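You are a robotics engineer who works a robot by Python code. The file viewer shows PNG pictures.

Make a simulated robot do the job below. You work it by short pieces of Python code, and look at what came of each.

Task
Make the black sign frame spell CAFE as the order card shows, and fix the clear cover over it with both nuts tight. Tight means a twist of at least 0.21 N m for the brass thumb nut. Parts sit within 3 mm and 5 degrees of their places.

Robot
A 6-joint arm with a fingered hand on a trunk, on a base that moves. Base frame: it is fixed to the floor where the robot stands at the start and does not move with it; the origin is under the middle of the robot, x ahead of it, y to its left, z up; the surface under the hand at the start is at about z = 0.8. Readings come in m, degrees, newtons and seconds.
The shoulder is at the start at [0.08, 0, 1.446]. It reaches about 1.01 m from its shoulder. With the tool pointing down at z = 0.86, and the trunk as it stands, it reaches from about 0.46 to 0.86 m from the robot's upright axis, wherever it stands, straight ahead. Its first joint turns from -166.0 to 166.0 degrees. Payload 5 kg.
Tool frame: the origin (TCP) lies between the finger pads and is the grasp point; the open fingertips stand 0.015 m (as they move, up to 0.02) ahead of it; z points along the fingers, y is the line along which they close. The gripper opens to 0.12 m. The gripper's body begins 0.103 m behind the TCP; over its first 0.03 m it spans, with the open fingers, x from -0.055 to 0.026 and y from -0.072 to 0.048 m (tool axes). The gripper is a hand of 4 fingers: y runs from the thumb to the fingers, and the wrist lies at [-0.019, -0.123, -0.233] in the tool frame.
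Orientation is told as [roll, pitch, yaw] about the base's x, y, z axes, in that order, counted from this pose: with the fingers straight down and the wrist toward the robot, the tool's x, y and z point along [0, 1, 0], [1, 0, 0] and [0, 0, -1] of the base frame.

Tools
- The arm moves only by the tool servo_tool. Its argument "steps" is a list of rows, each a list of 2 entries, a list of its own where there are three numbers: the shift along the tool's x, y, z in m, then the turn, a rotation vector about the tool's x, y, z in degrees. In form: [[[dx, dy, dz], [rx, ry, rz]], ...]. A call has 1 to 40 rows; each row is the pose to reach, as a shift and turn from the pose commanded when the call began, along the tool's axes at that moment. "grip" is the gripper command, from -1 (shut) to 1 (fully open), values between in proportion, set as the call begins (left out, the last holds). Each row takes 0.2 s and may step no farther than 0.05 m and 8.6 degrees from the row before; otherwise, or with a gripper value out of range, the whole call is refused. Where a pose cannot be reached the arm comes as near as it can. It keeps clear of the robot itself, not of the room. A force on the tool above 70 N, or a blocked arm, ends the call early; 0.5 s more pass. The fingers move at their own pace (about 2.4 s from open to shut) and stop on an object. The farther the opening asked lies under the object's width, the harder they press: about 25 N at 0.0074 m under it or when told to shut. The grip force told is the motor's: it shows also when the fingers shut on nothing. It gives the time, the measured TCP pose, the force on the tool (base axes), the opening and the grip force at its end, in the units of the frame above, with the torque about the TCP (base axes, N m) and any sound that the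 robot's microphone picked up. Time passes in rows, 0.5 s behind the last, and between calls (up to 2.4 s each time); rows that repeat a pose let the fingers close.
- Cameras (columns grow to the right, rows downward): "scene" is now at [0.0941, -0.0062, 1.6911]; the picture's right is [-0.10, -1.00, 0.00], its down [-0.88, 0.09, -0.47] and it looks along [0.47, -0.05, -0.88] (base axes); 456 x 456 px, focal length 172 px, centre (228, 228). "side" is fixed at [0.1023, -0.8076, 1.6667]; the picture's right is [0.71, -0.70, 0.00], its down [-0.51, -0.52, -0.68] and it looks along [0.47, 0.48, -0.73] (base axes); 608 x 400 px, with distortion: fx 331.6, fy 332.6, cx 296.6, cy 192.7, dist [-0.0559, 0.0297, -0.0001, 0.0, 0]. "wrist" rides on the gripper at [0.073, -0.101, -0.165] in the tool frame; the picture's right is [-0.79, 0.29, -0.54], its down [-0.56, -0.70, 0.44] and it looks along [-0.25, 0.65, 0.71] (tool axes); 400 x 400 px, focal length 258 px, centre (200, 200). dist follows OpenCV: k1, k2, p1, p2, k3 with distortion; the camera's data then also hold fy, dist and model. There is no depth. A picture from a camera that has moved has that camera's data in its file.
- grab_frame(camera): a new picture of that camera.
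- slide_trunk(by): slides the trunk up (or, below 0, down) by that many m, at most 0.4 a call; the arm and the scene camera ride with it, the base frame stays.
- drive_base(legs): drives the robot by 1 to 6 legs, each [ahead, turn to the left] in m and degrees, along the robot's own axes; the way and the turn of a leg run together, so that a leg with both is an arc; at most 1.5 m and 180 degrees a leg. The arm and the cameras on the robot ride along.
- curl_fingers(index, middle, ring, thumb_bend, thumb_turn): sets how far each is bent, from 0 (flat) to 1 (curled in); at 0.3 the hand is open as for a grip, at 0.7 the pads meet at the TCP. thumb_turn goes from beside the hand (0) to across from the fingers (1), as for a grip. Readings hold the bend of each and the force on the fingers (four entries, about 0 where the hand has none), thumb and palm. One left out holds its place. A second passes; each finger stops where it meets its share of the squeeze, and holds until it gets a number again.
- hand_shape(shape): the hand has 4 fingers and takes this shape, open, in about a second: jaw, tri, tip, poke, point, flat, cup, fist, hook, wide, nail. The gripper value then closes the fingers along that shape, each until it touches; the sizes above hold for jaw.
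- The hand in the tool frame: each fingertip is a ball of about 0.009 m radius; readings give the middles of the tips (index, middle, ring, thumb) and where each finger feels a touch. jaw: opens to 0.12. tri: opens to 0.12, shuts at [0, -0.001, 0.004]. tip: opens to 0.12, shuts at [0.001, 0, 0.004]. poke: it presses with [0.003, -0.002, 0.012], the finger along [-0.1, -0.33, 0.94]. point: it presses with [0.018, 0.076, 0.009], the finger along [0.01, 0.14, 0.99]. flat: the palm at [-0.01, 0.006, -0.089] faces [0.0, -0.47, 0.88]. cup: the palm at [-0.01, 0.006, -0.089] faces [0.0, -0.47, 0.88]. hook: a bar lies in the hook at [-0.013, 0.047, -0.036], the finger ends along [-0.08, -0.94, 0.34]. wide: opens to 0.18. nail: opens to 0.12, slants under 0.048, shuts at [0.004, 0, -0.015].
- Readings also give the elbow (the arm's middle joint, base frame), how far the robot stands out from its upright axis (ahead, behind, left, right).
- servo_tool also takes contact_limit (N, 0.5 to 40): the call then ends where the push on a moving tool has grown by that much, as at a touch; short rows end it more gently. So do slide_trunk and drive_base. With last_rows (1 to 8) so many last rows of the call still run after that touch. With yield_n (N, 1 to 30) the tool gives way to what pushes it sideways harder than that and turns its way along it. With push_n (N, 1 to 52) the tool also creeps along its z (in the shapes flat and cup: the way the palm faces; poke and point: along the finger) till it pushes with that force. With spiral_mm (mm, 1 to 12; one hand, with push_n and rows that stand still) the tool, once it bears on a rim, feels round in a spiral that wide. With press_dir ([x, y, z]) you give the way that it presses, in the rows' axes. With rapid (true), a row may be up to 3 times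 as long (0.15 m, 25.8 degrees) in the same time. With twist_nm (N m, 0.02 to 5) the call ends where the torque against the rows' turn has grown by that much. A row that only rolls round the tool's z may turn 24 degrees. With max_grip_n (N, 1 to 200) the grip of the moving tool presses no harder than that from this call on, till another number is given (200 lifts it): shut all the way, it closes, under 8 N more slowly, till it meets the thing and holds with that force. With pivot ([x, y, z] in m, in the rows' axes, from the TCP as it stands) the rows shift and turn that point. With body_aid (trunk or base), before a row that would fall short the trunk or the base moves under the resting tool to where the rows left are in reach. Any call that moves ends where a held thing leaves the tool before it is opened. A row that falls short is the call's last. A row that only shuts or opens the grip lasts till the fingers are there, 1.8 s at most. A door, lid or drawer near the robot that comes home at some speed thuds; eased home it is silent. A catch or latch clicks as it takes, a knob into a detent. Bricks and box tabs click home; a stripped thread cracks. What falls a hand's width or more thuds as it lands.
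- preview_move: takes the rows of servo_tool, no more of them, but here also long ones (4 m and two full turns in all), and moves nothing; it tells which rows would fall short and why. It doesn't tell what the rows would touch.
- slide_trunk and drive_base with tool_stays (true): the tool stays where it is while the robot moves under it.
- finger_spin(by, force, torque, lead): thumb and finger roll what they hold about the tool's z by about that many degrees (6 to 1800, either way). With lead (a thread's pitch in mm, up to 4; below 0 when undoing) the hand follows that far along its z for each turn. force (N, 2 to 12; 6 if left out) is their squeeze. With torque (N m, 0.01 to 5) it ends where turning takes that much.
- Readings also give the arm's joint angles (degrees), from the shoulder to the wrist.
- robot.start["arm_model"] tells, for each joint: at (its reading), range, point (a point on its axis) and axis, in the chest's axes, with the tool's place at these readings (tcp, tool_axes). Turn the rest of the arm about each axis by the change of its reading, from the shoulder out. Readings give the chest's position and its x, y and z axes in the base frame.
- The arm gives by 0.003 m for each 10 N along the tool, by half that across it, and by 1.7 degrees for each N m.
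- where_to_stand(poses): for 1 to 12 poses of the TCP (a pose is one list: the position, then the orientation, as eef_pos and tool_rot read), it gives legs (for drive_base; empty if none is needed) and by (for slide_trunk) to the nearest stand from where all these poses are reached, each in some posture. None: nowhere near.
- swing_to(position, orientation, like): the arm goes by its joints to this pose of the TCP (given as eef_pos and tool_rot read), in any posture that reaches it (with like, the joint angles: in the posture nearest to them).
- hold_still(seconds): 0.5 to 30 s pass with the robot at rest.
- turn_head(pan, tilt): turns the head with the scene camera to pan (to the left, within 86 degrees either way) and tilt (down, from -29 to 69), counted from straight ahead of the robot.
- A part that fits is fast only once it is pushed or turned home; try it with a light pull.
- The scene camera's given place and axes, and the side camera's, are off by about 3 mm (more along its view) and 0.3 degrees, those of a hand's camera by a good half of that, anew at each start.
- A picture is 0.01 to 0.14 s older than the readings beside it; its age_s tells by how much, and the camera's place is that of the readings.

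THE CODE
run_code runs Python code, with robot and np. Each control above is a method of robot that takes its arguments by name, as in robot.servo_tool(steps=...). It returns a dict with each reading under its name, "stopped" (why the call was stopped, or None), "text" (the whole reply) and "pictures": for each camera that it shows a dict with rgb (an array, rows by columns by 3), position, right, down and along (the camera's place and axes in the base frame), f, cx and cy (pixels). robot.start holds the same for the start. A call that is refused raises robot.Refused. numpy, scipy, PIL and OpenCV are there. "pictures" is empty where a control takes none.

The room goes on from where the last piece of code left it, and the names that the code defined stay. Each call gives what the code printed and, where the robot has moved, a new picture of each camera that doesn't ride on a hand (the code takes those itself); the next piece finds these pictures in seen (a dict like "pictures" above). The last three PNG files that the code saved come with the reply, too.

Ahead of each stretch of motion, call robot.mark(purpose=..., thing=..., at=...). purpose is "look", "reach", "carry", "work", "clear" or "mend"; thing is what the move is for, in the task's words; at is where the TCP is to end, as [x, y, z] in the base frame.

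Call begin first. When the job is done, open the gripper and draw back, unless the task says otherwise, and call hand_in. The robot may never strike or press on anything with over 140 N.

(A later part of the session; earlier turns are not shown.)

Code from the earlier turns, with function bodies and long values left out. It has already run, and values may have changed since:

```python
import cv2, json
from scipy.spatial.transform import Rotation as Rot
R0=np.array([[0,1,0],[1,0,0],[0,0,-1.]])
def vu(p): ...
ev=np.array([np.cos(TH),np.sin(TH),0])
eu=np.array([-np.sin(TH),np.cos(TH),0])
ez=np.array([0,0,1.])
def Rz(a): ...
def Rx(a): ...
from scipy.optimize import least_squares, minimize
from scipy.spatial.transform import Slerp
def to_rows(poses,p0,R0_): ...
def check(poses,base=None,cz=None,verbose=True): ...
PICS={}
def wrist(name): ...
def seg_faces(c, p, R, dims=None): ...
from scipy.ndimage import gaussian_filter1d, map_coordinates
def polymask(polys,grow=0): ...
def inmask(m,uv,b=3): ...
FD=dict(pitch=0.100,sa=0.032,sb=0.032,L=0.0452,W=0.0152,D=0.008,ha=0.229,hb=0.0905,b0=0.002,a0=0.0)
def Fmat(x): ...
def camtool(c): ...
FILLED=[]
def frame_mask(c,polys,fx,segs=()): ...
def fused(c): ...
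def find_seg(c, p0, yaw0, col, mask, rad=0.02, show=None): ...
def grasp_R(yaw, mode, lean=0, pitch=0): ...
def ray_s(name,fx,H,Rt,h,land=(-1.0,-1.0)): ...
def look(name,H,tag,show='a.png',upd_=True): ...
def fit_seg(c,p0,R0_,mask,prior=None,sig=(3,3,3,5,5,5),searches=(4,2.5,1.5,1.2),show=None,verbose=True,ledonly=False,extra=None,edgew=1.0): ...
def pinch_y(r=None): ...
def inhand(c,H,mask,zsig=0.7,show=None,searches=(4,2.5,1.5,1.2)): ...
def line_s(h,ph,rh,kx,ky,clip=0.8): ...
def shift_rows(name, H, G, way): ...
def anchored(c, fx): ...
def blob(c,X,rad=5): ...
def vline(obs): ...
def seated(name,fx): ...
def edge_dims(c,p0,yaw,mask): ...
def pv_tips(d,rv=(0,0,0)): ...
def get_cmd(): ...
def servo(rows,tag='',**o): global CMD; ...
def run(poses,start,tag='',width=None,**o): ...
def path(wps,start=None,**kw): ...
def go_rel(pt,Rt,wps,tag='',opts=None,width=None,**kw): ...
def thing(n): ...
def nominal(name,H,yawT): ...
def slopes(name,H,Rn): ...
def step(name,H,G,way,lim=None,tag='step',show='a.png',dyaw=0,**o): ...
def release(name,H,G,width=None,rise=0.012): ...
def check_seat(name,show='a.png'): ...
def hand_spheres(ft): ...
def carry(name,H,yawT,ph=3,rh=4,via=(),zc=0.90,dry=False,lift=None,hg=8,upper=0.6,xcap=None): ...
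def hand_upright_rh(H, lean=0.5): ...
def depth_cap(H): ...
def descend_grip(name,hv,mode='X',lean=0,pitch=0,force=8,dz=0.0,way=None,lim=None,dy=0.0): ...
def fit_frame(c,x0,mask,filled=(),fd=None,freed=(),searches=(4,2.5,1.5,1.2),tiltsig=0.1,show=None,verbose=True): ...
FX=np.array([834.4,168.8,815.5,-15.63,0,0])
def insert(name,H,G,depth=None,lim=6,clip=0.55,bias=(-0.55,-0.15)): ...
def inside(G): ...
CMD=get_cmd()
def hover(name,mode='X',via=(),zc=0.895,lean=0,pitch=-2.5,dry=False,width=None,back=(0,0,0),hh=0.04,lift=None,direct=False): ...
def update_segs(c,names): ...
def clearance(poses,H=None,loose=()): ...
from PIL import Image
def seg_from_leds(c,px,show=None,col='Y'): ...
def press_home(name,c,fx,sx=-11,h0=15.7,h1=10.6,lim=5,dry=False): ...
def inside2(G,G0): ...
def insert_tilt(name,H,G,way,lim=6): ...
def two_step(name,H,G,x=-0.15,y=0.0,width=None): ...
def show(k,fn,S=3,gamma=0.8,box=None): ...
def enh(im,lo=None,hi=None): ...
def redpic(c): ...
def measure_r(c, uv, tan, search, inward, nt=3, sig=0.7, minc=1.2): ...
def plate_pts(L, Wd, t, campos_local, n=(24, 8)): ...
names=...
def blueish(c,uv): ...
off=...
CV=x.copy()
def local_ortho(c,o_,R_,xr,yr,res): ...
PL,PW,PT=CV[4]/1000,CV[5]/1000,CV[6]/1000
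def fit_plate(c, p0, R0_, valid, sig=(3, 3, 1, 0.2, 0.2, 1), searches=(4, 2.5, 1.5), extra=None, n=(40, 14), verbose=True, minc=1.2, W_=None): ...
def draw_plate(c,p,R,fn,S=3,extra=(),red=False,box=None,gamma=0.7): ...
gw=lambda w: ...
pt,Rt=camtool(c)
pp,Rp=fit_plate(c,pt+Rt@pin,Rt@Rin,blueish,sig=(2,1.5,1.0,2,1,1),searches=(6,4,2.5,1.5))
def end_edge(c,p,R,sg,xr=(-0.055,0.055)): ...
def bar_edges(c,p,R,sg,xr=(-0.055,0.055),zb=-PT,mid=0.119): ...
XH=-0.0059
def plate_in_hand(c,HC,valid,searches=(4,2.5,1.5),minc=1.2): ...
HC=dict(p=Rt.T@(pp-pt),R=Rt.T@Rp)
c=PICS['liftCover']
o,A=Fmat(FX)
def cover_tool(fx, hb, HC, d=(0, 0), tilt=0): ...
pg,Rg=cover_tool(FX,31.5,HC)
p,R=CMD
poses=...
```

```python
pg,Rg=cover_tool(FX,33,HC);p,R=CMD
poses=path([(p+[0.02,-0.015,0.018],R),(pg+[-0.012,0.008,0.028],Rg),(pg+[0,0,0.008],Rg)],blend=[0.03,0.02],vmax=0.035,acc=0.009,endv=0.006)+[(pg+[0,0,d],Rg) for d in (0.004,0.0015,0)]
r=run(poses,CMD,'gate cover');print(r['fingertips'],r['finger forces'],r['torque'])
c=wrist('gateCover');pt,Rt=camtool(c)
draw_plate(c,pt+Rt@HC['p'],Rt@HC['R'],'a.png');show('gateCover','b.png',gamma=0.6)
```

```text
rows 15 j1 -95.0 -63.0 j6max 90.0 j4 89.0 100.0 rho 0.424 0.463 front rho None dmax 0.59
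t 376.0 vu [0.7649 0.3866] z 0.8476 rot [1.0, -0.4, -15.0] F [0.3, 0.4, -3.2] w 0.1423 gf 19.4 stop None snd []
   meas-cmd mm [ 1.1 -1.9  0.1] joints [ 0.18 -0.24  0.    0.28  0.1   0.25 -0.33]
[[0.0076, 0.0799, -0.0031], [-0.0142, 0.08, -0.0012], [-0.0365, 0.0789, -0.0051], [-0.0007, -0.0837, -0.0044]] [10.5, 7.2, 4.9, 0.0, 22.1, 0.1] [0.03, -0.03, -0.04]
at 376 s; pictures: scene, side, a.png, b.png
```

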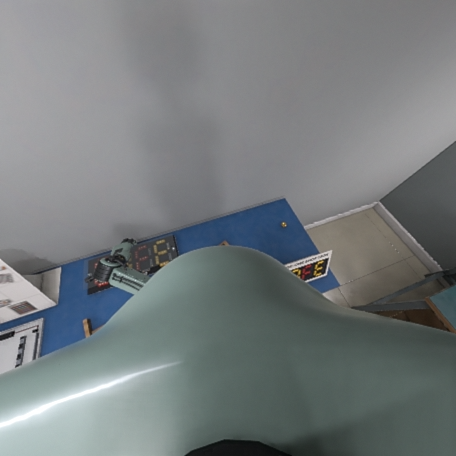

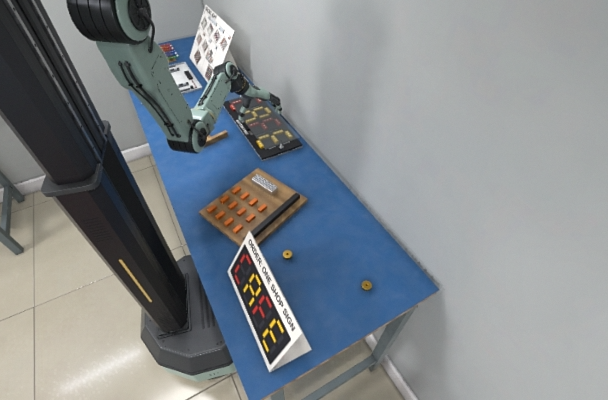

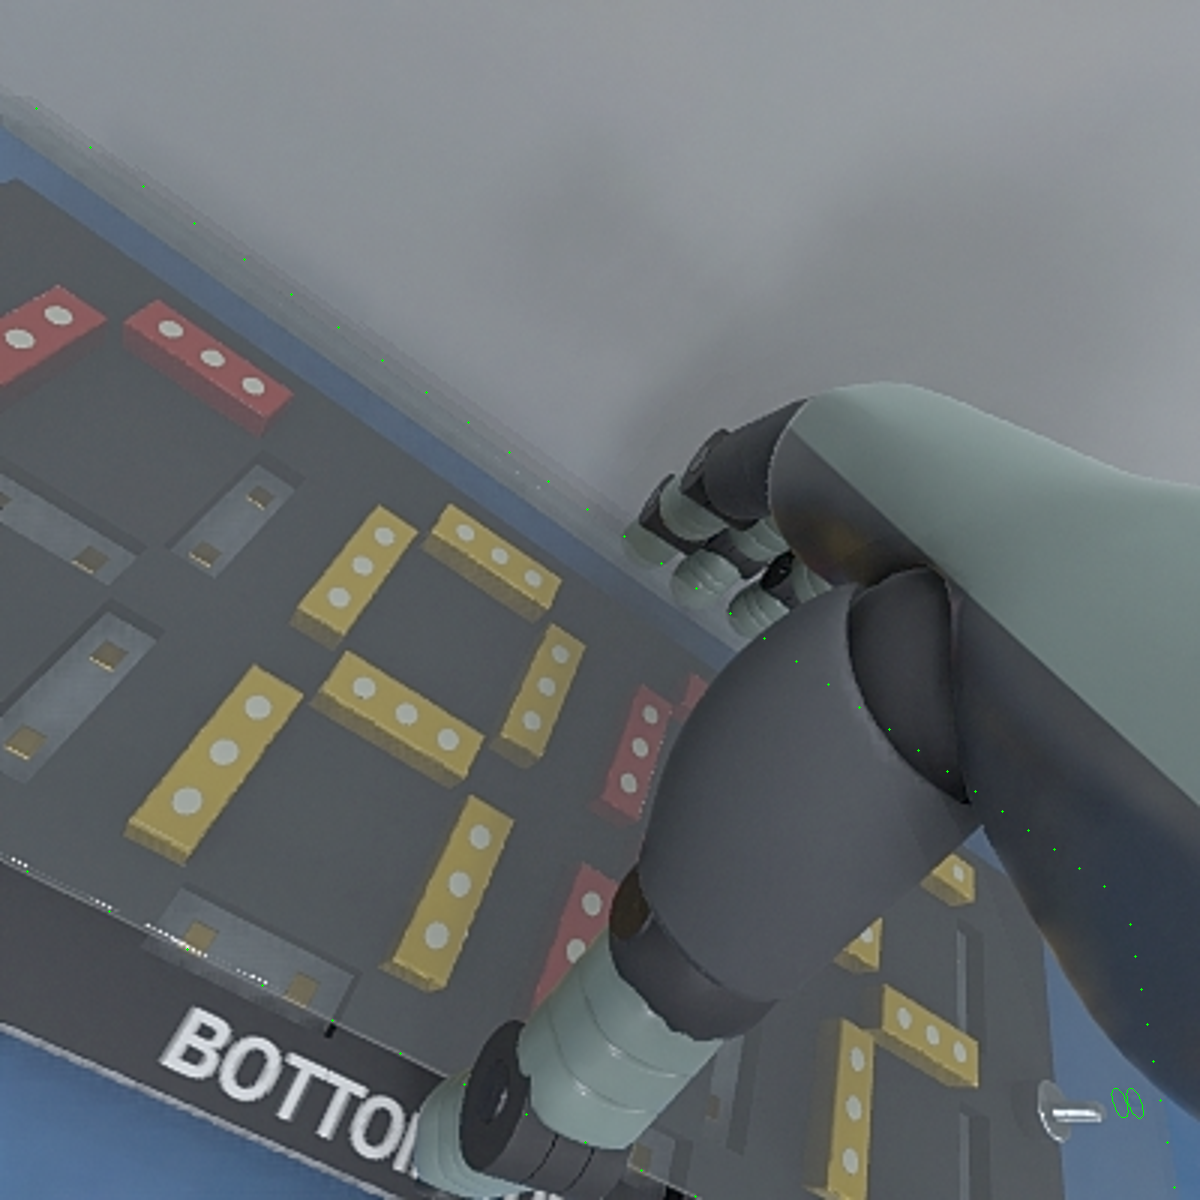

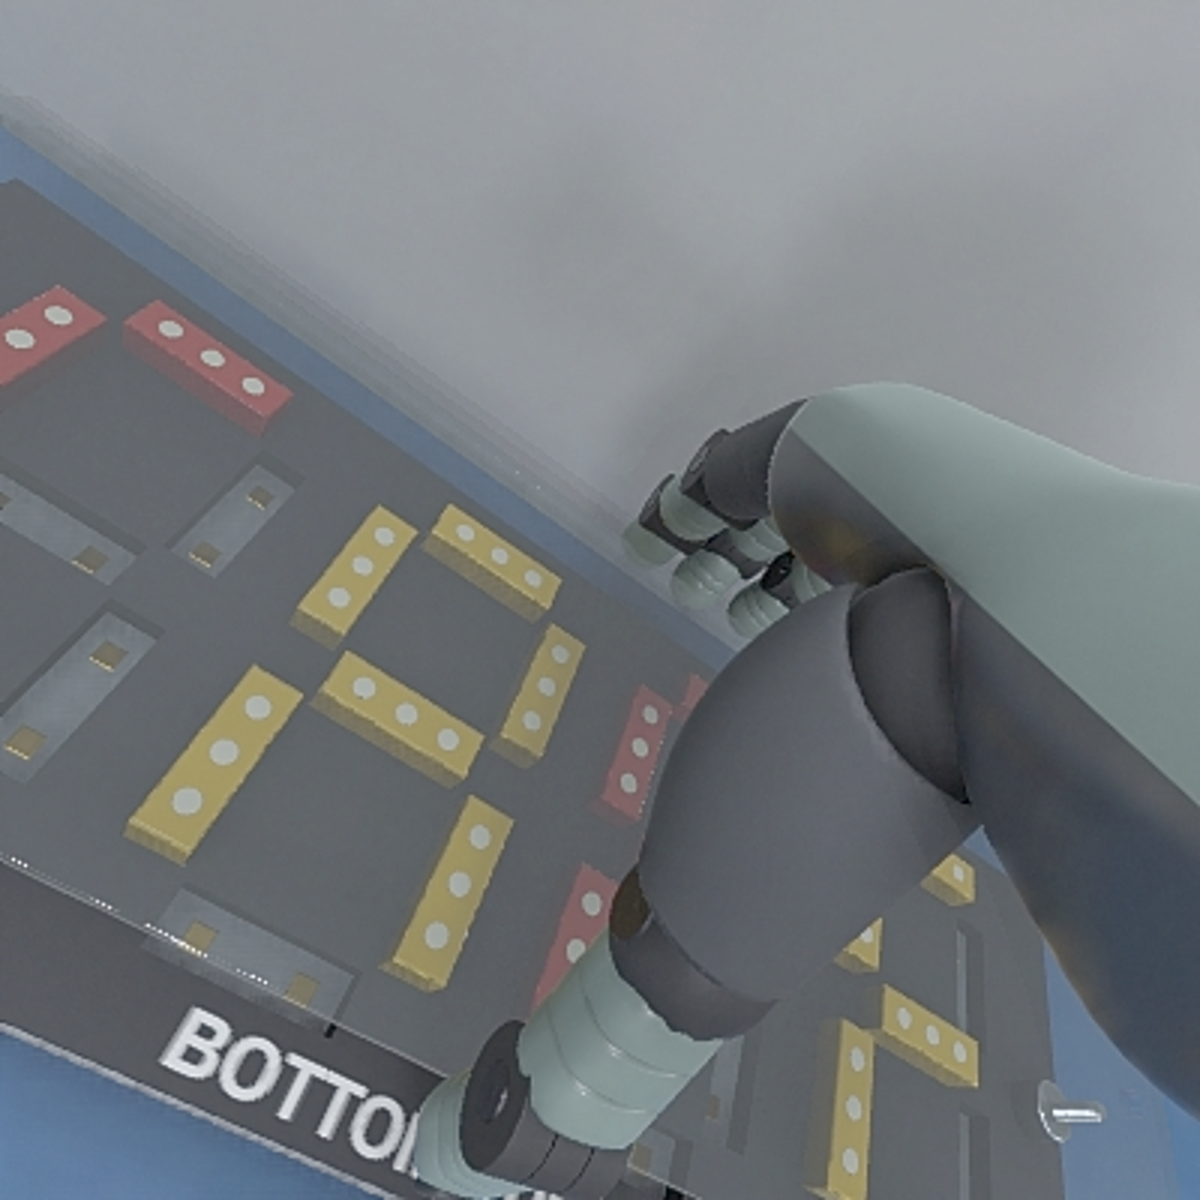

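```python
print(FD)
HANDW=np.array([(622,535),(640,500),(670,470),(722,425),(800,395),(890,378),(1100,470),(1200,485),(1200,1125),(1100,1020),(985,830),(760,1030),(722,1045),(640,1150),(620,1200),(410,1200),(412,1120),(470,1065),(520,1015),(610,935),(612,885),(640,855),(660,760),(700,690),(752,645),(725,615),(690,610),(665,575),(635,570)])/3.
mW=polymask([HANDW],2)
def led_obs(c,fx,mask,names_=None):
    g=c['rgb'][...,2].astype(np.float32);out=[]
    for n in names_ or FILLED:
        p,R=seated(n,fx);leds=seg_faces(c,p,R)[3]
        for i,q in enumerate(leds):
            if q is None: continue
            ce=q.mean(0)
            if ce.min()<8 or ce.max()>392 or inmask(mask,q,1).any(): continue
            for it in range(4):
                Y,X=np.mgrid[int(ce[1])-9:int(ce[1])+10,int(ce[0])-9:int(ce[0])+10];d=np.stack([X+.5,Y+.5],-1)-ce
                C=np.linalg.inv(np.cov((q-q.mean(0)).T)*2+np.eye(2)*0.3);rr=np.sqrt(np.einsum('...i,ij,...j',d,C,d));v=g[np.clip(Y,0,399),np.clip(X,0,399)]
                hi=np.median(v[rr<0.6]);lo=np.median(v[(rr>1.3)&(rr<1.7)]);w=np.clip((v-lo)/(hi-lo+1e-6),0,1)*(rr<1.45);w=np.clip((w-0.2)/0.6,0,1)
                if w.sum()<2: break
                ce=ce+(d*w[...,None]).sum((0,1))/w.sum()
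            if w.sum()>=2 and hi-lo>20: out.append((n,i,ce,ce-q.mean(0)))
    return out
def fit_leds(c,fx,mask,tiltsig=0.15,verbose=True):
    x=np.array(fx,float)
    for it in range(2):
        ob=led_obs(c,x,mask)
        def f(x):
            r=[]
            for n,i,ce,_ in ob: r+=list((seg_faces(c,*seated(n,x))[3][i].mean(0)-ce)/0.35)
            return np.r_[r,x[4:6]/tiltsig]
        xs=x.copy();sol=least_squares(lambda d:f(xs+d-1),np.ones(6),diff_step=1e-3,loss='soft_l1');x=xs+sol.x-1
    if verbose: print('leds',x.round(2),'n',len(ob),'rms px',(0.35*np.sqrt(np.mean(sol.fun[:-2]**2))).round(2))
    return x
fx1=fit_leds(c,FX,mW)
fx2=fit_frame(c,fx1,frame_mask(c,[HANDW],fx1),filled=FILLED,searches=(2,1.5,1.2),tiltsig=0.15)
Image.fromarray(enh(c['rgb'],60,125)).resize((1200,1200),Image.BICUBIC).save('a.png')
```

```text
{'pitch': 0.1, 'sa': 0.032, 'sb': 0.03203, 'L': 0.0448, 'W': 0.0148, 'D': 0.0076, 'ha': 0.229, 'hb': 0.0892, 'b0': 0.002, 'a0': 0.0}
leds [834.25 168.78 815.28 -15.65   0.23  -0.05] n 32 rms px 0.18
frame [834.42 168.85 815.48 -15.64   0.15  -0.09] n 195 mad 0.106
at 376 s; pictures: a.png
```

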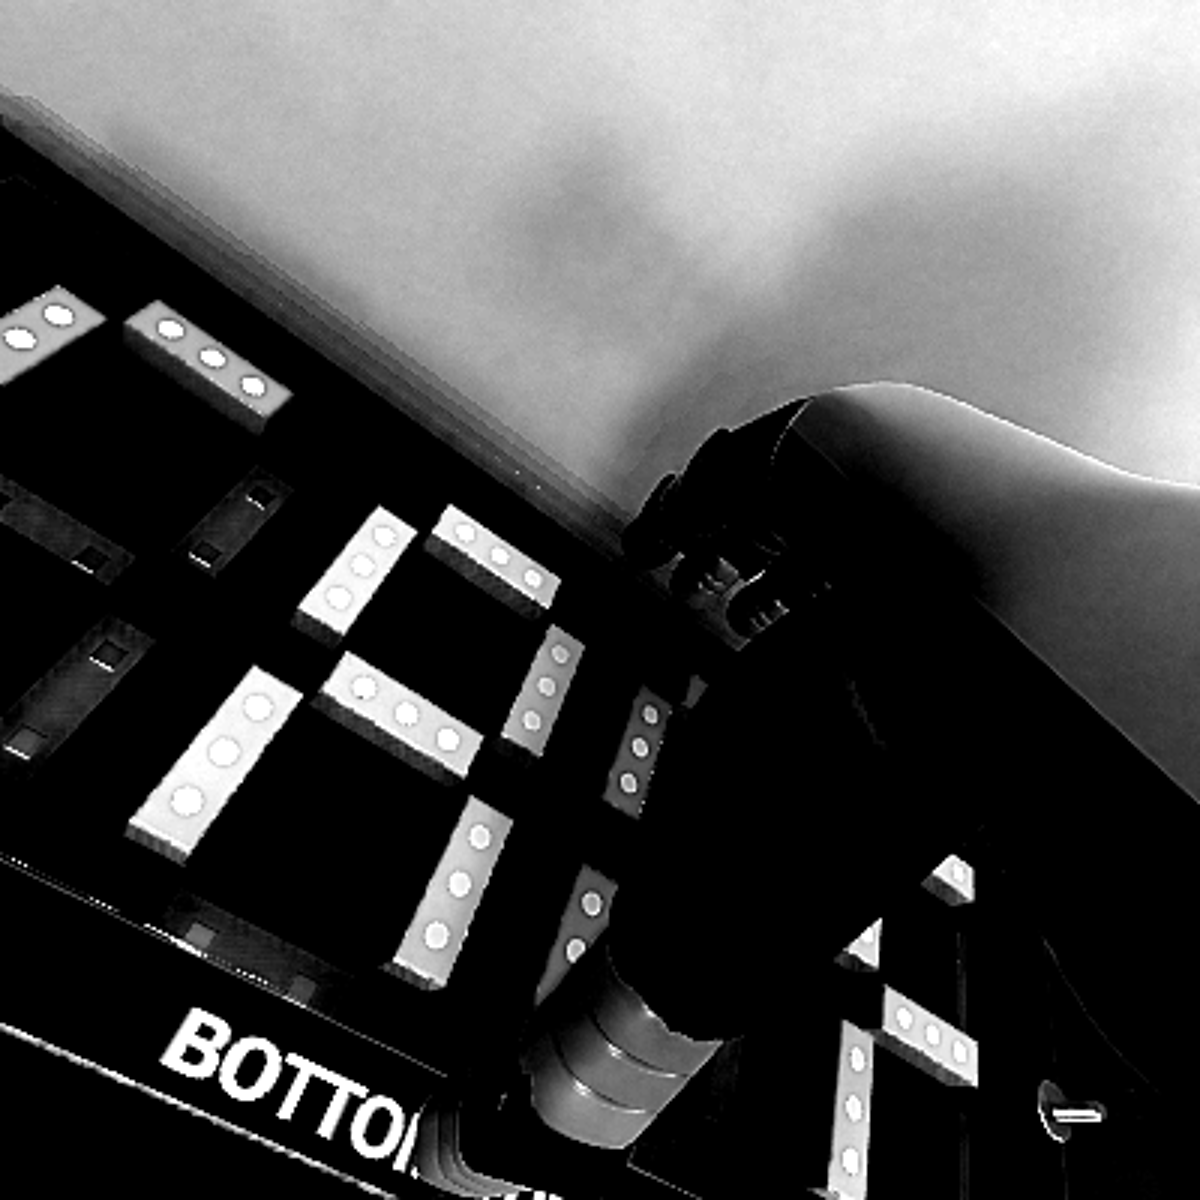

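```python
def near_valid(c,uv):
    return (~inmask(mW,uv,1))&((uv[:,1]>275))
def plate_track(c,HC,upd_=True,sig=(0.4,0.3,0.4,0.5,0.25,0.15),searches=(3,2,1.5)):
    pt,Rt=camtool(c);ex=lambda p,R:[((Rt.T@(p-pt))[0]-XH)*1000/0.35]
    p,R=fit_plate(c,pt+Rt@HC['p'],Rt@HC['R'],near_valid,sig=sig,searches=searches,extra=ex,n=(80,30))
    print('  plate in tool',(Rt.T@(p-pt)*1000).round(2),Rot.from_matrix(Rt.T@R@R0).as_rotvec(degrees=True).round(2))
    return p,R
def holes_vs_studs(fx,p,R):
    o,A=Fmat(fx);out=[]
    for sg in (1,-1): out.append(A.T@(p+R@[0,sg*0.21,-PT]-o)*1000-[sg*210,0,26])
    print('  left hole (a,b,h over stud top)',out[0].round(2),' right',out[1].round(2));return np.array(out)
def stud_lines(fx,sg):
    o,A=Fmat(fx);th=np.linspace(0,2*np.pi,25);L=[]
    for rr,h in ((0.003,0.026),(0.003,0.0105),(0.009,0.0105),(0.009,0)): L.append(o+np.c_[sg*0.21+rr*np.cos(th),rr*np.sin(th),np.full(25,h)]@A.T)
    return L
def look_cover(tag,sig=(0.4,0.3,0.4,0.5,0.25,0.15),searches=(3,2,1.5),c=None):
    c=c or wrist(tag);pt,Rt=camtool(c)
    f1=fit_leds(c,FX,mW);f2=fit_frame(c,f1,frame_mask(c,[HANDW],f1),filled=FILLED,searches=(2,1.5,1.2),tiltsig=0.15);fx=(f1+f2)/2
    p,R=plate_track(c,HC,sig=sig,searches=searches);E=holes_vs_studs(fx,p,R)
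    draw_plate(c,p,R,'a.png',S=14,extra=stud_lines(fx,-1),box=(335,345,400,395));draw_plate(c,p,R,'b.png',S=2)
    return dict(c=c,fx=fx,p=p,R=R,E=E,pt=pt,Rt=Rt)
plate_track(PICS['liftCover'],HC)
K=look_cover('gateCover',c=PICS['gateCover'])
```

```text
plate [-0.07 -0.07  0.02  0.01 -0.   -0.12] n 21 mad 0.09 sd [0.1  0.23 0.39 0.11 0.25 0.07]
  plate in tool [-5.82 -2.79 -5.92] [ 0.31 -1.    0.41]
leds [834.25 168.78 815.28 -15.65   0.23  -0.05] n 32 rms px 0.18
frame [834.42 168.85 815.48 -15.64   0.15  -0.09] n 195 mad 0.106
plate [-0.48 -0.07 -0.02 -0.26 -0.01 -0.06] n 22 mad 0.06 sd [0.1  0.23 0.39 0.11 0.25 0.07]
  plate in tool [-5.83 -3.2  -5.89] [ 0.31 -1.27  0.35]
  left hole (a,b,h over stud top) [0.5  0.25 6.39]  right [0.5  1.53 8.43]
at 376 s; pictures: a.png, b.png
```

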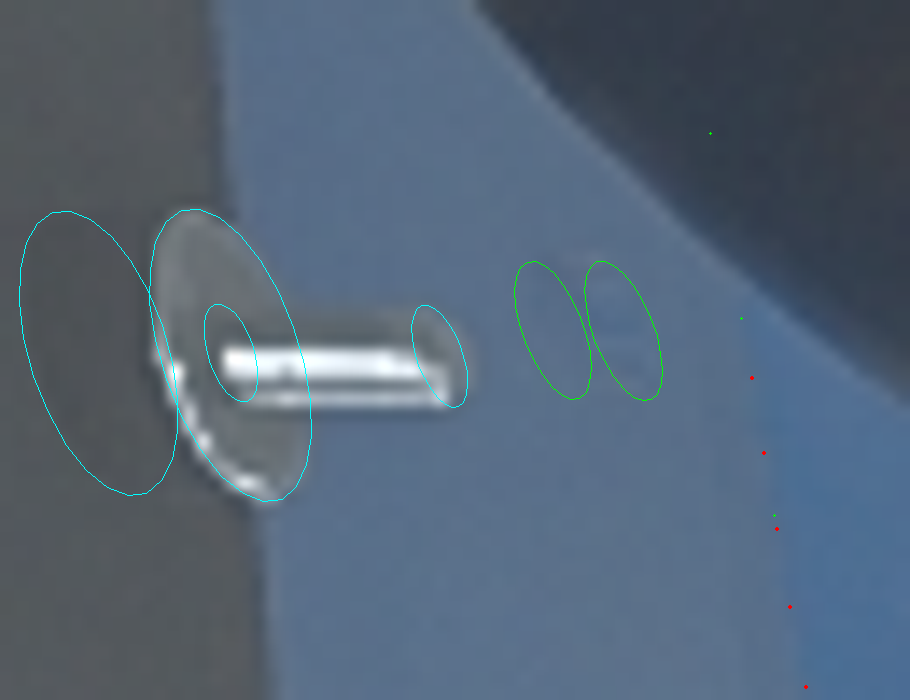

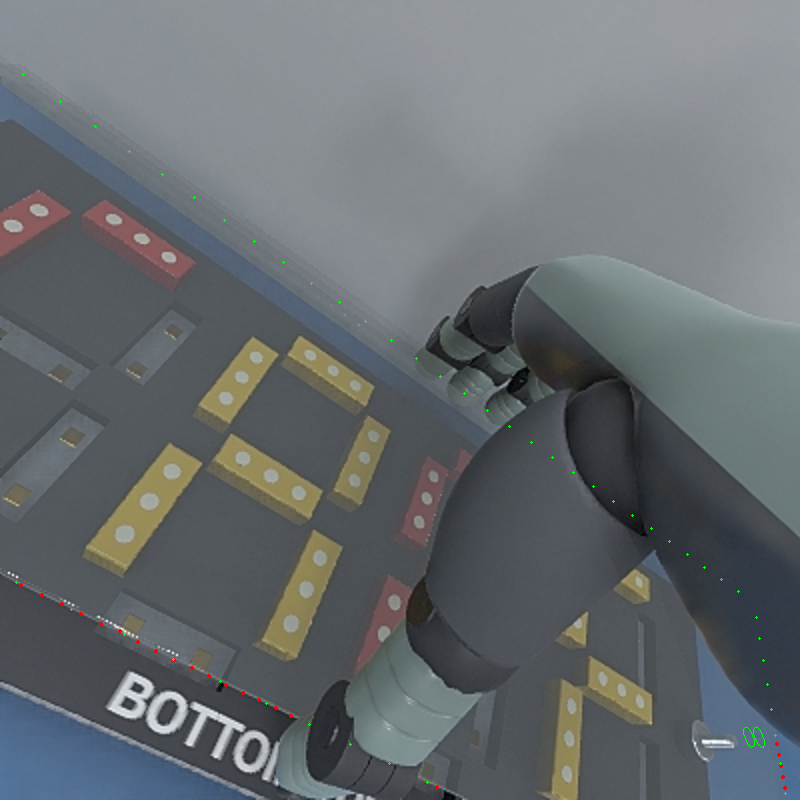

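```python
def cover_rows(K,way,bias=(0,0.2)):
    # way: [(underside height over the stud tops, tilt, n rows)], aligned over the studs
    Hh=dict(p=K['Rt'].T@(K['p']-K['pt']),R=K['Rt'].T@K['R']);poses=[];prev=(K['pt'],K['Rt'])
    for h,tilt,n in way:
        p,R=cover_tool(K['fx'],26+h,Hh,d=(-bias[1],-bias[0]),tilt=tilt);sl=Slerp([0,1],Rot.from_matrix([prev[1],R]))
        poses+=[(prev[0]+(p-prev[0])*k/n,sl(k/n).as_matrix()) for k in range(1,n+1)];prev=(p,R)
    return to_rows(poses,K['pt'],K['Rt'])
rows=cover_rows(K,[(3.2,0.1,3)]);print(np.round([r_[0] for r_ in rows],4),np.round([r_[1] for r_ in rows],2))
r=servo(rows,'align cover',contact_limit=4);print(r['torque'],r['finger forces'])
K=look_cover('alignCover')
```

```text
[[-0.0002 -0.0004  0.0014]
 [-0.0004 -0.0007  0.0028]
 [-0.0006 -0.0011  0.0042]] [[0.03 0.13 0.06]
 [0.05 0.25 0.12]
 [0.08 0.38 0.18]]
t 377.0 vu [0.7629 0.3877] z 0.8427 rot [1.1, -0.4, -15.6] F [0.3, 0.0, -2.8] w 0.1419 gf 20.1 stop None snd []
   meas-cmd mm [ 0.6 -0.1 -0.6] joints [ 0.01  0.05  0.   -0.32 -0.35  0.19  0.23]
[0.03, -0.01, 0.0] [10.4, 7.1, 4.8, 0.0, 22.0, 0.1]
leds [835.72 168.96 814.34 -15.69   0.1   -0.05] n 30 rms px 0.19
frame [835.79 169.04 814.64 -15.69   0.05  -0.12] n 191 mad 0.075
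plate [-0.89 -0.07 -0.09 -0.53 -0.04  0.16] n 21 mad 0.09 sd [0.1  0.23 0.39 0.11 0.25 0.07]
  plate in tool [-5.83 -3.6  -5.81] [ 0.28 -1.54  0.13]
  left hole (a,b,h over stud top) [ 0.24  0.1  -0.78]  right [ 0.26 -0.72  3.28]
at 377 s; pictures: scene, side, a.png, b.png
```

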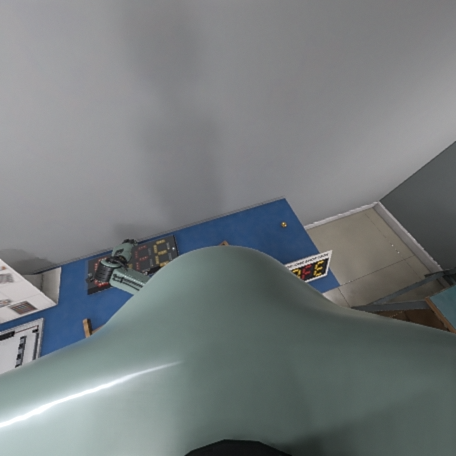

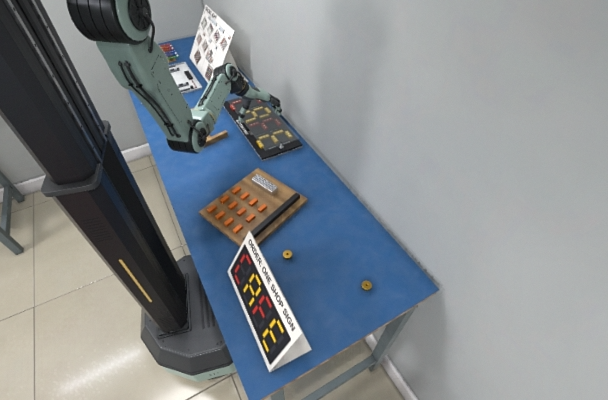

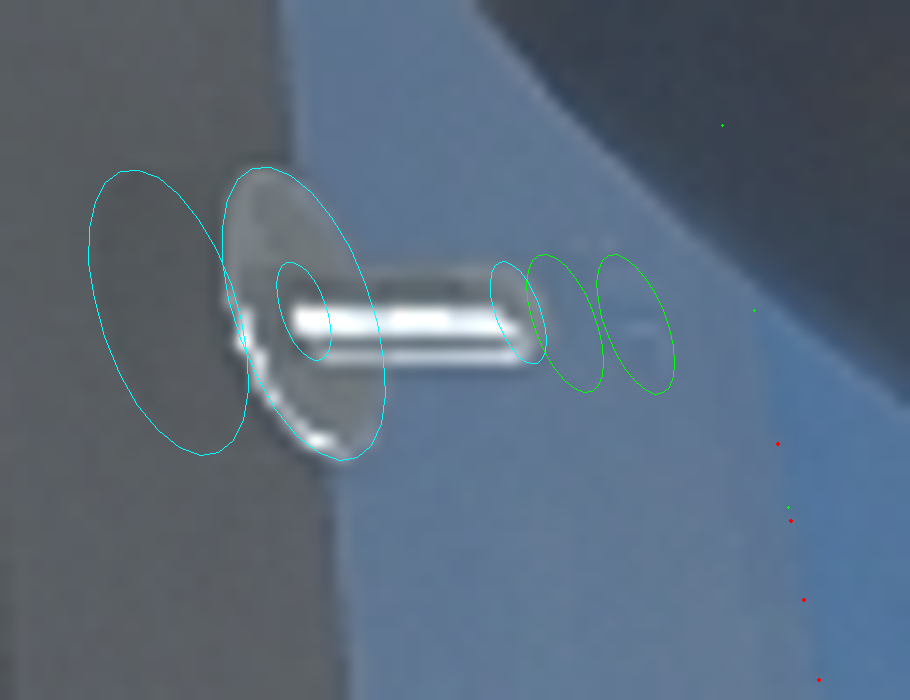

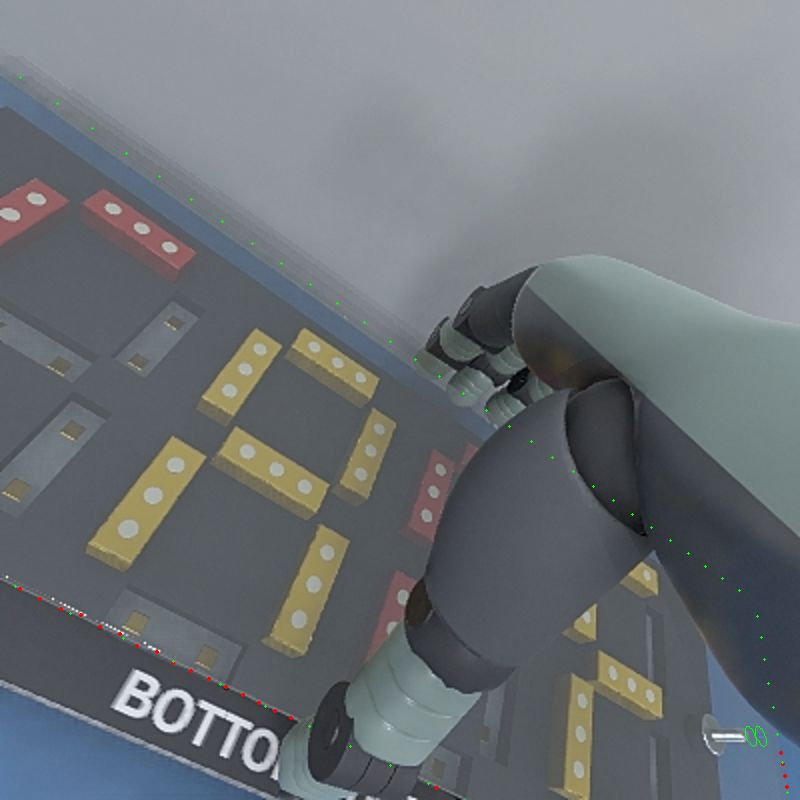

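```python
o,A=Fmat(K['fx']);Rt=K['Rt']
rows=[[[float(x) for x in Rt.T@(A@np.array(d)/1000)],[0.,0.,0.]] for d in [(-0.1,0.3,-1.5),(-0.15,0.4,-3.2),(-0.15,0.4,-5.2),(-0.15,0.4,-8)]]
r=servo(rows,'cover onto studs',contact_limit=3);print(r['torque'],r['finger forces'],r['fingertips'])
HC['p']=K['Rt'].T@(K['p']-K['pt']);HC['R']=K['Rt'].T@K['R']
K=look_cover('onCover',sig=(0.6,0.3,0.4,1.5,0.25,0.25),searches=(5,3,2,1.5))
```

```text
t 378.3 vu [0.7623 0.3879] z 0.833 rot [1.2, -0.4, -15.4] F [-0.1, 0.2, -3.0] w 0.1418 gf 20.2 stop None snd []
   meas-cmd mm [-0.3  0.4 -2.3] joints [-0.14 -0.12  0.   -0.22 -0.29  0.3   0.12]
[0.06, -0.02, 0.11] [12.4, 7.7, 6.2, 0.1, 26.6, 0.0] [[0.0091, 0.0797, -0.0036], [-0.0138, 0.0799, -0.0012], [-0.0365, 0.0789, -0.0051], [-0.0004, -0.084, -0.0052]]
leds [834.73 168.62 815.68 -15.62   0.15  -0.03] n 29 rms px 0.2
frame [834.54 168.77 816.13 -15.69   0.1   -0.06] n 182 mad 0.107
plate [ 0.36 -0.03  0.02  1.81 -0.04 -0.32] n 23 mad 0.09 sd [0.1  0.23 0.4  0.11 0.25 0.07]
  plate in tool [-5.86 -3.24 -5.83] [0.24 0.27 0.45]
  left hole (a,b,h over stud top) [ 0.4   0.07 -2.13]  right [  0.51  -1.32 -11.79]
at 378 s; pictures: scene, side, a.png, b.png
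```

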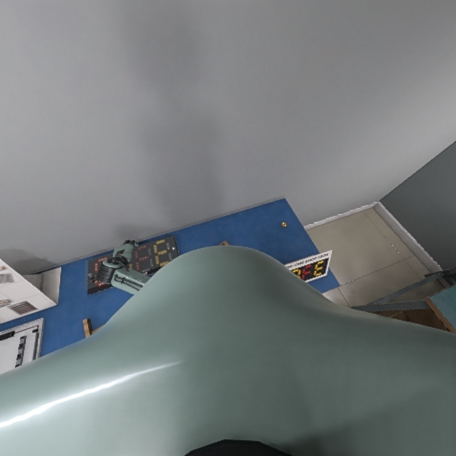

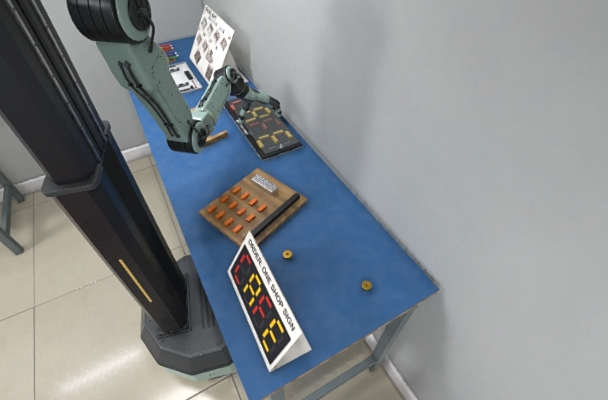

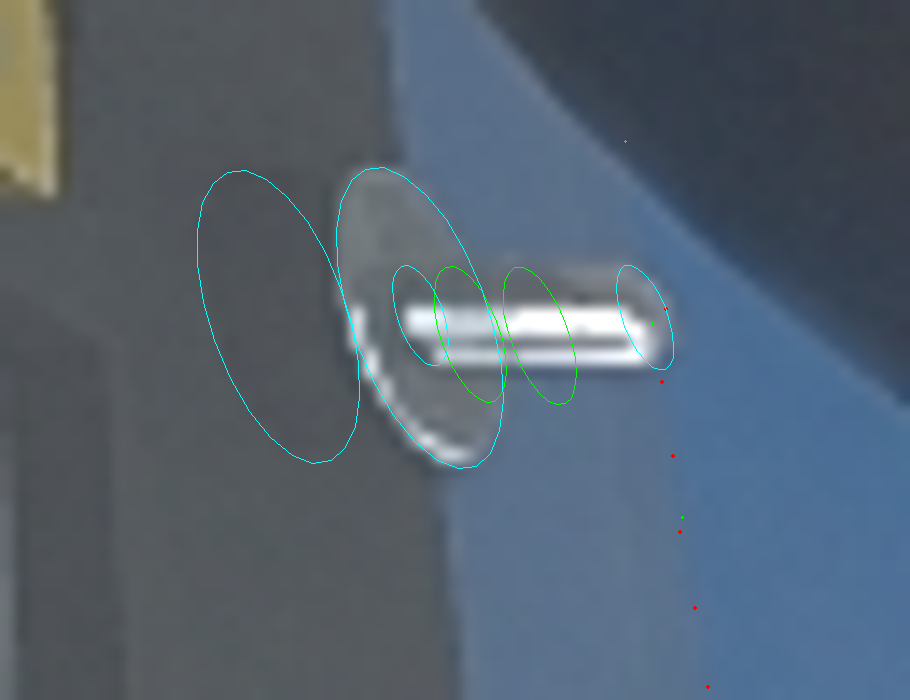

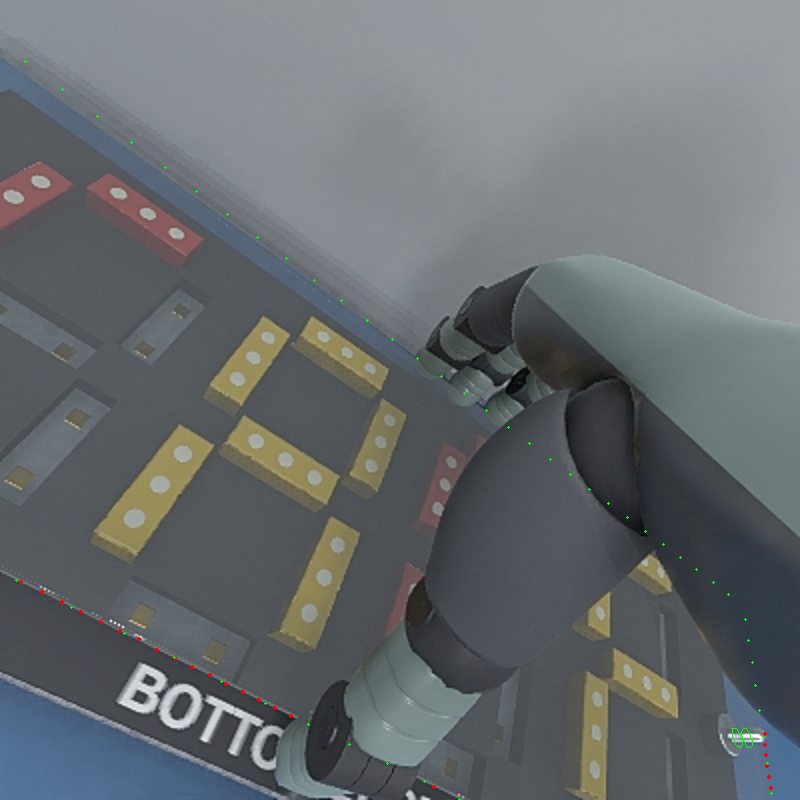

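```python
def strips(c,p,R):
    out=[]
    for xr,yr,z in (((PW/2-0.012,PW/2+0.008),(0.0,0.22),0),((-PW/2-0.008,-PW/2+0.012),(-0.09,0.13),-PT)):
        res=0.0002;im=local_ortho(c,p+R[:,2]*z,R,xr,yr,res).astype(np.float32)
        for ch in (im[...,0],im[...,2]-im[...,0]):
            sm=cv2.blur(ch,(25,1));hp_=sm-cv2.GaussianBlur(sm,(0,0),12);e=np.clip(128+hp_*22,0,255).astype(np.uint8);e=np.repeat(e[...,None],3,2).copy()
            r0=int(round((xr[1]-np.sign(xr[1])*PW/2)/res))
            for x0 in range(0,e.shape[1],100): cv2.line(e,(x0,r0),(x0+15,r0),(0,255,0),1)
            out.append(e)
    return np.vstack(out)
c2=wrist('onCover2')
pt_,Rt_=camtool(PICS['liftCover']);HL=dict(p=np.array([-5.76,-2.71,-5.9])/1000,R=Rot.from_rotvec([0.32,-1.0,0.3],degrees=True).as_matrix()@R0.T)
ims=[strips(PICS['liftCover'],pt_+Rt_@HL['p'],Rt_@HL['R']),strips(K['c'],K['p'],K['R'])]
Image.fromarray(np.vstack(ims)).save('w.png')
K2=look_cover('onCover2',c=c2,sig=(0.6,0.3,0.4,1.5,0.25,0.25),searches=(5,3,2,1.5))
```

```text
leds [834.73 168.62 815.68 -15.62   0.14  -0.03] n 29 rms px 0.2
frame [834.57 168.76 816.11 -15.69   0.09  -0.06] n 197 mad 0.115
plate [ 0.37 -0.03  0.02  1.8  -0.05 -0.32] n 23 mad 0.09 sd [0.1  0.23 0.4  0.11 0.25 0.07]
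  plate in tool [-5.86 -3.24 -5.83] [0.23 0.26 0.46]
  left hole (a,b,h over stud top) [ 0.39  0.06 -2.14]  right [  0.51  -1.34 -11.77]
at 378 s; pictures: w.png, a.png, b.png
```

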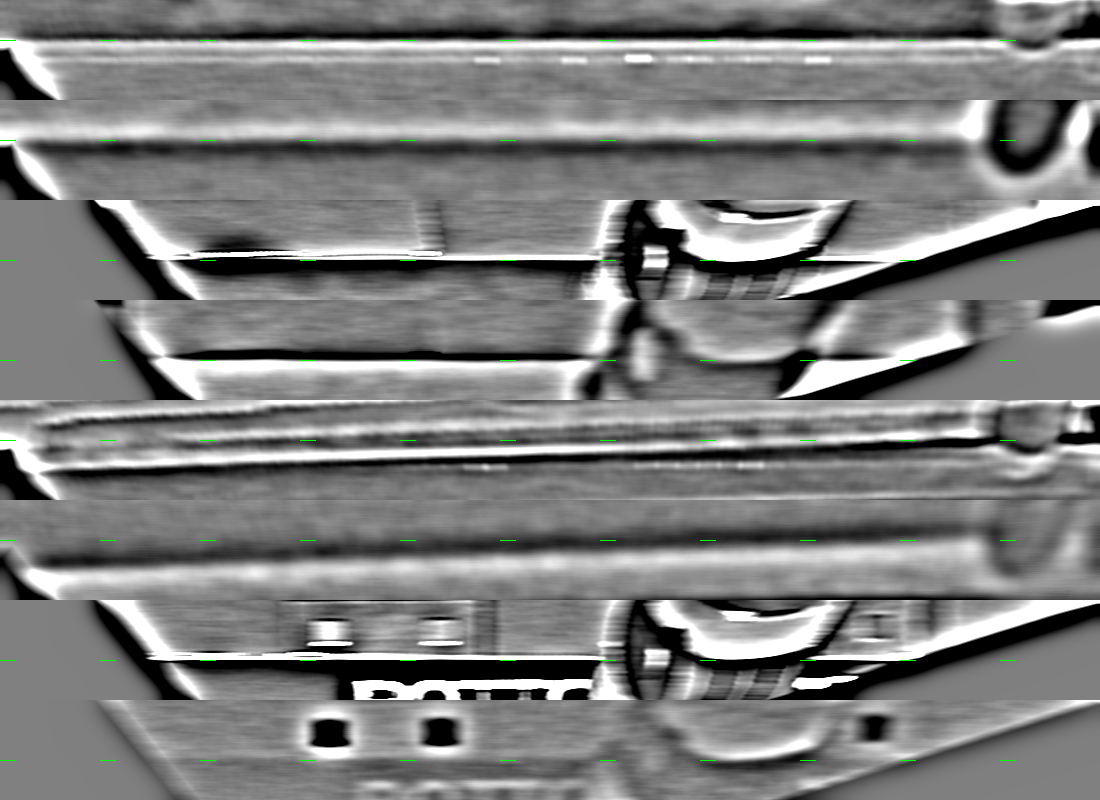

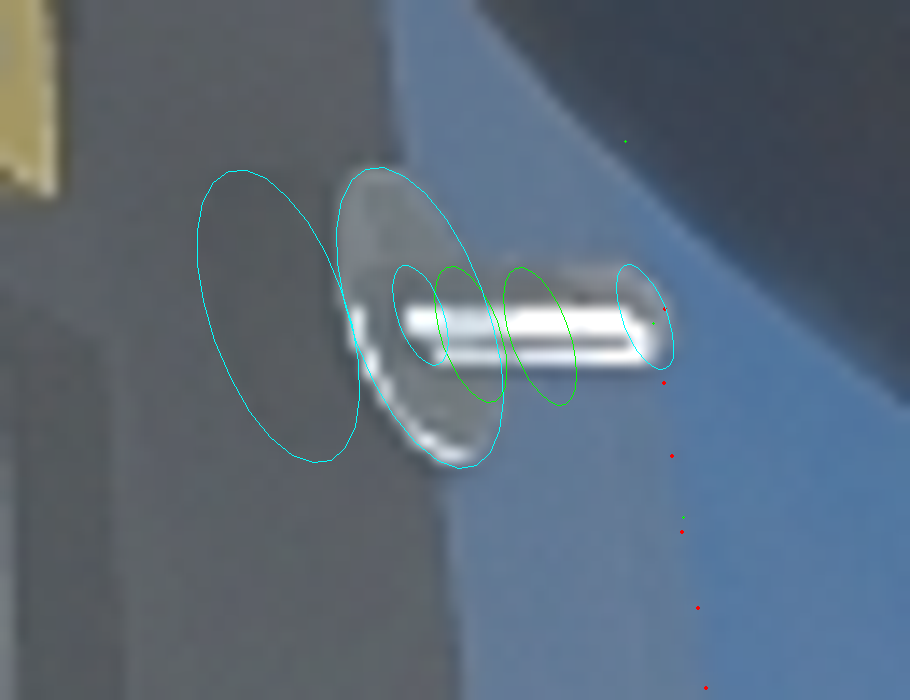

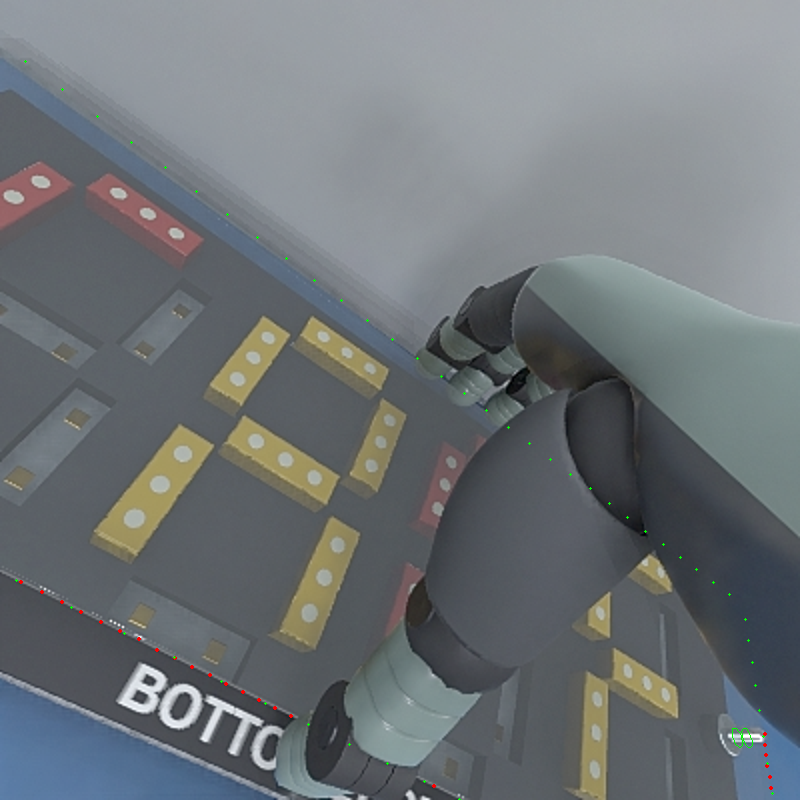

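```python
up=CMD[1].T@ez
rows=[[[float(x) for x in -up*d],[0.,0.,0.]] for d in (0.002,0.004,0.006,0.008)]
r=servo(rows,'cover down',contact_limit=3.5);print(r['torque'],r['finger forces'],r['fingertips'],r.get('touch'))
HC['p']=K['Rt'].T@(K['p']-K['pt']);HC['R']=K['Rt'].T@K['R']
K=look_cover('downCover',sig=(0.6,0.3,1.0,1.5,0.5,0.25),searches=(5,3,2,1.5))
Image.fromarray(strips(K['c'],K['p'],K['R'])).save('w.png')
```

```text
t 379.5 vu [0.7646 0.3882] z 0.8267 rot [1.2, -0.4, -15.4] F [0.1, 0.3, -2.0] w 0.1417 gf 19.9 stop None snd []
   meas-cmd mm [ 2.   0.1 -0.6] joints [-0.04  0.01  0.   -0.22 -0.3   0.22  0.07]
[0.02, -0.01, 0.12] [10.7, 7.8, 7.2, 0.0, 25.8, 0.1] [[0.0081, 0.0795, -0.0023], [-0.0138, 0.0799, -0.0012], [-0.035, 0.0797, -0.0048], [-0.0001, -0.0827, -0.0054]] [[0.0081, 0.0732, -0.004], [-0.0138, 0.0728, -0.0017], [-0.0343, 0.0736, -0.0047], [0.0006, -0.0772, -0.0045]]
leds [833.67 168.94 815.17 -15.63   0.17  -0.08] n 29 rms px 0.19
frame [833.65 169.06 815.47 -15.66   0.11  -0.08] n 184 mad 0.092
plate [-0.02 -0.02 -0.02 -0.92 -0.11  0.17] n 21 mad 0.09 sd [0.17 0.23 0.95 0.25 0.48 0.08]
  plate in tool [-5.88 -3.26 -5.81] [ 0.13 -0.65  0.28]
  left hole (a,b,h over stud top) [  0.83   0.08 -12.58]  right [  0.84  -0.05 -15.55]
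at 380 s; pictures: scene, side, a.png, b.png, w.png
```

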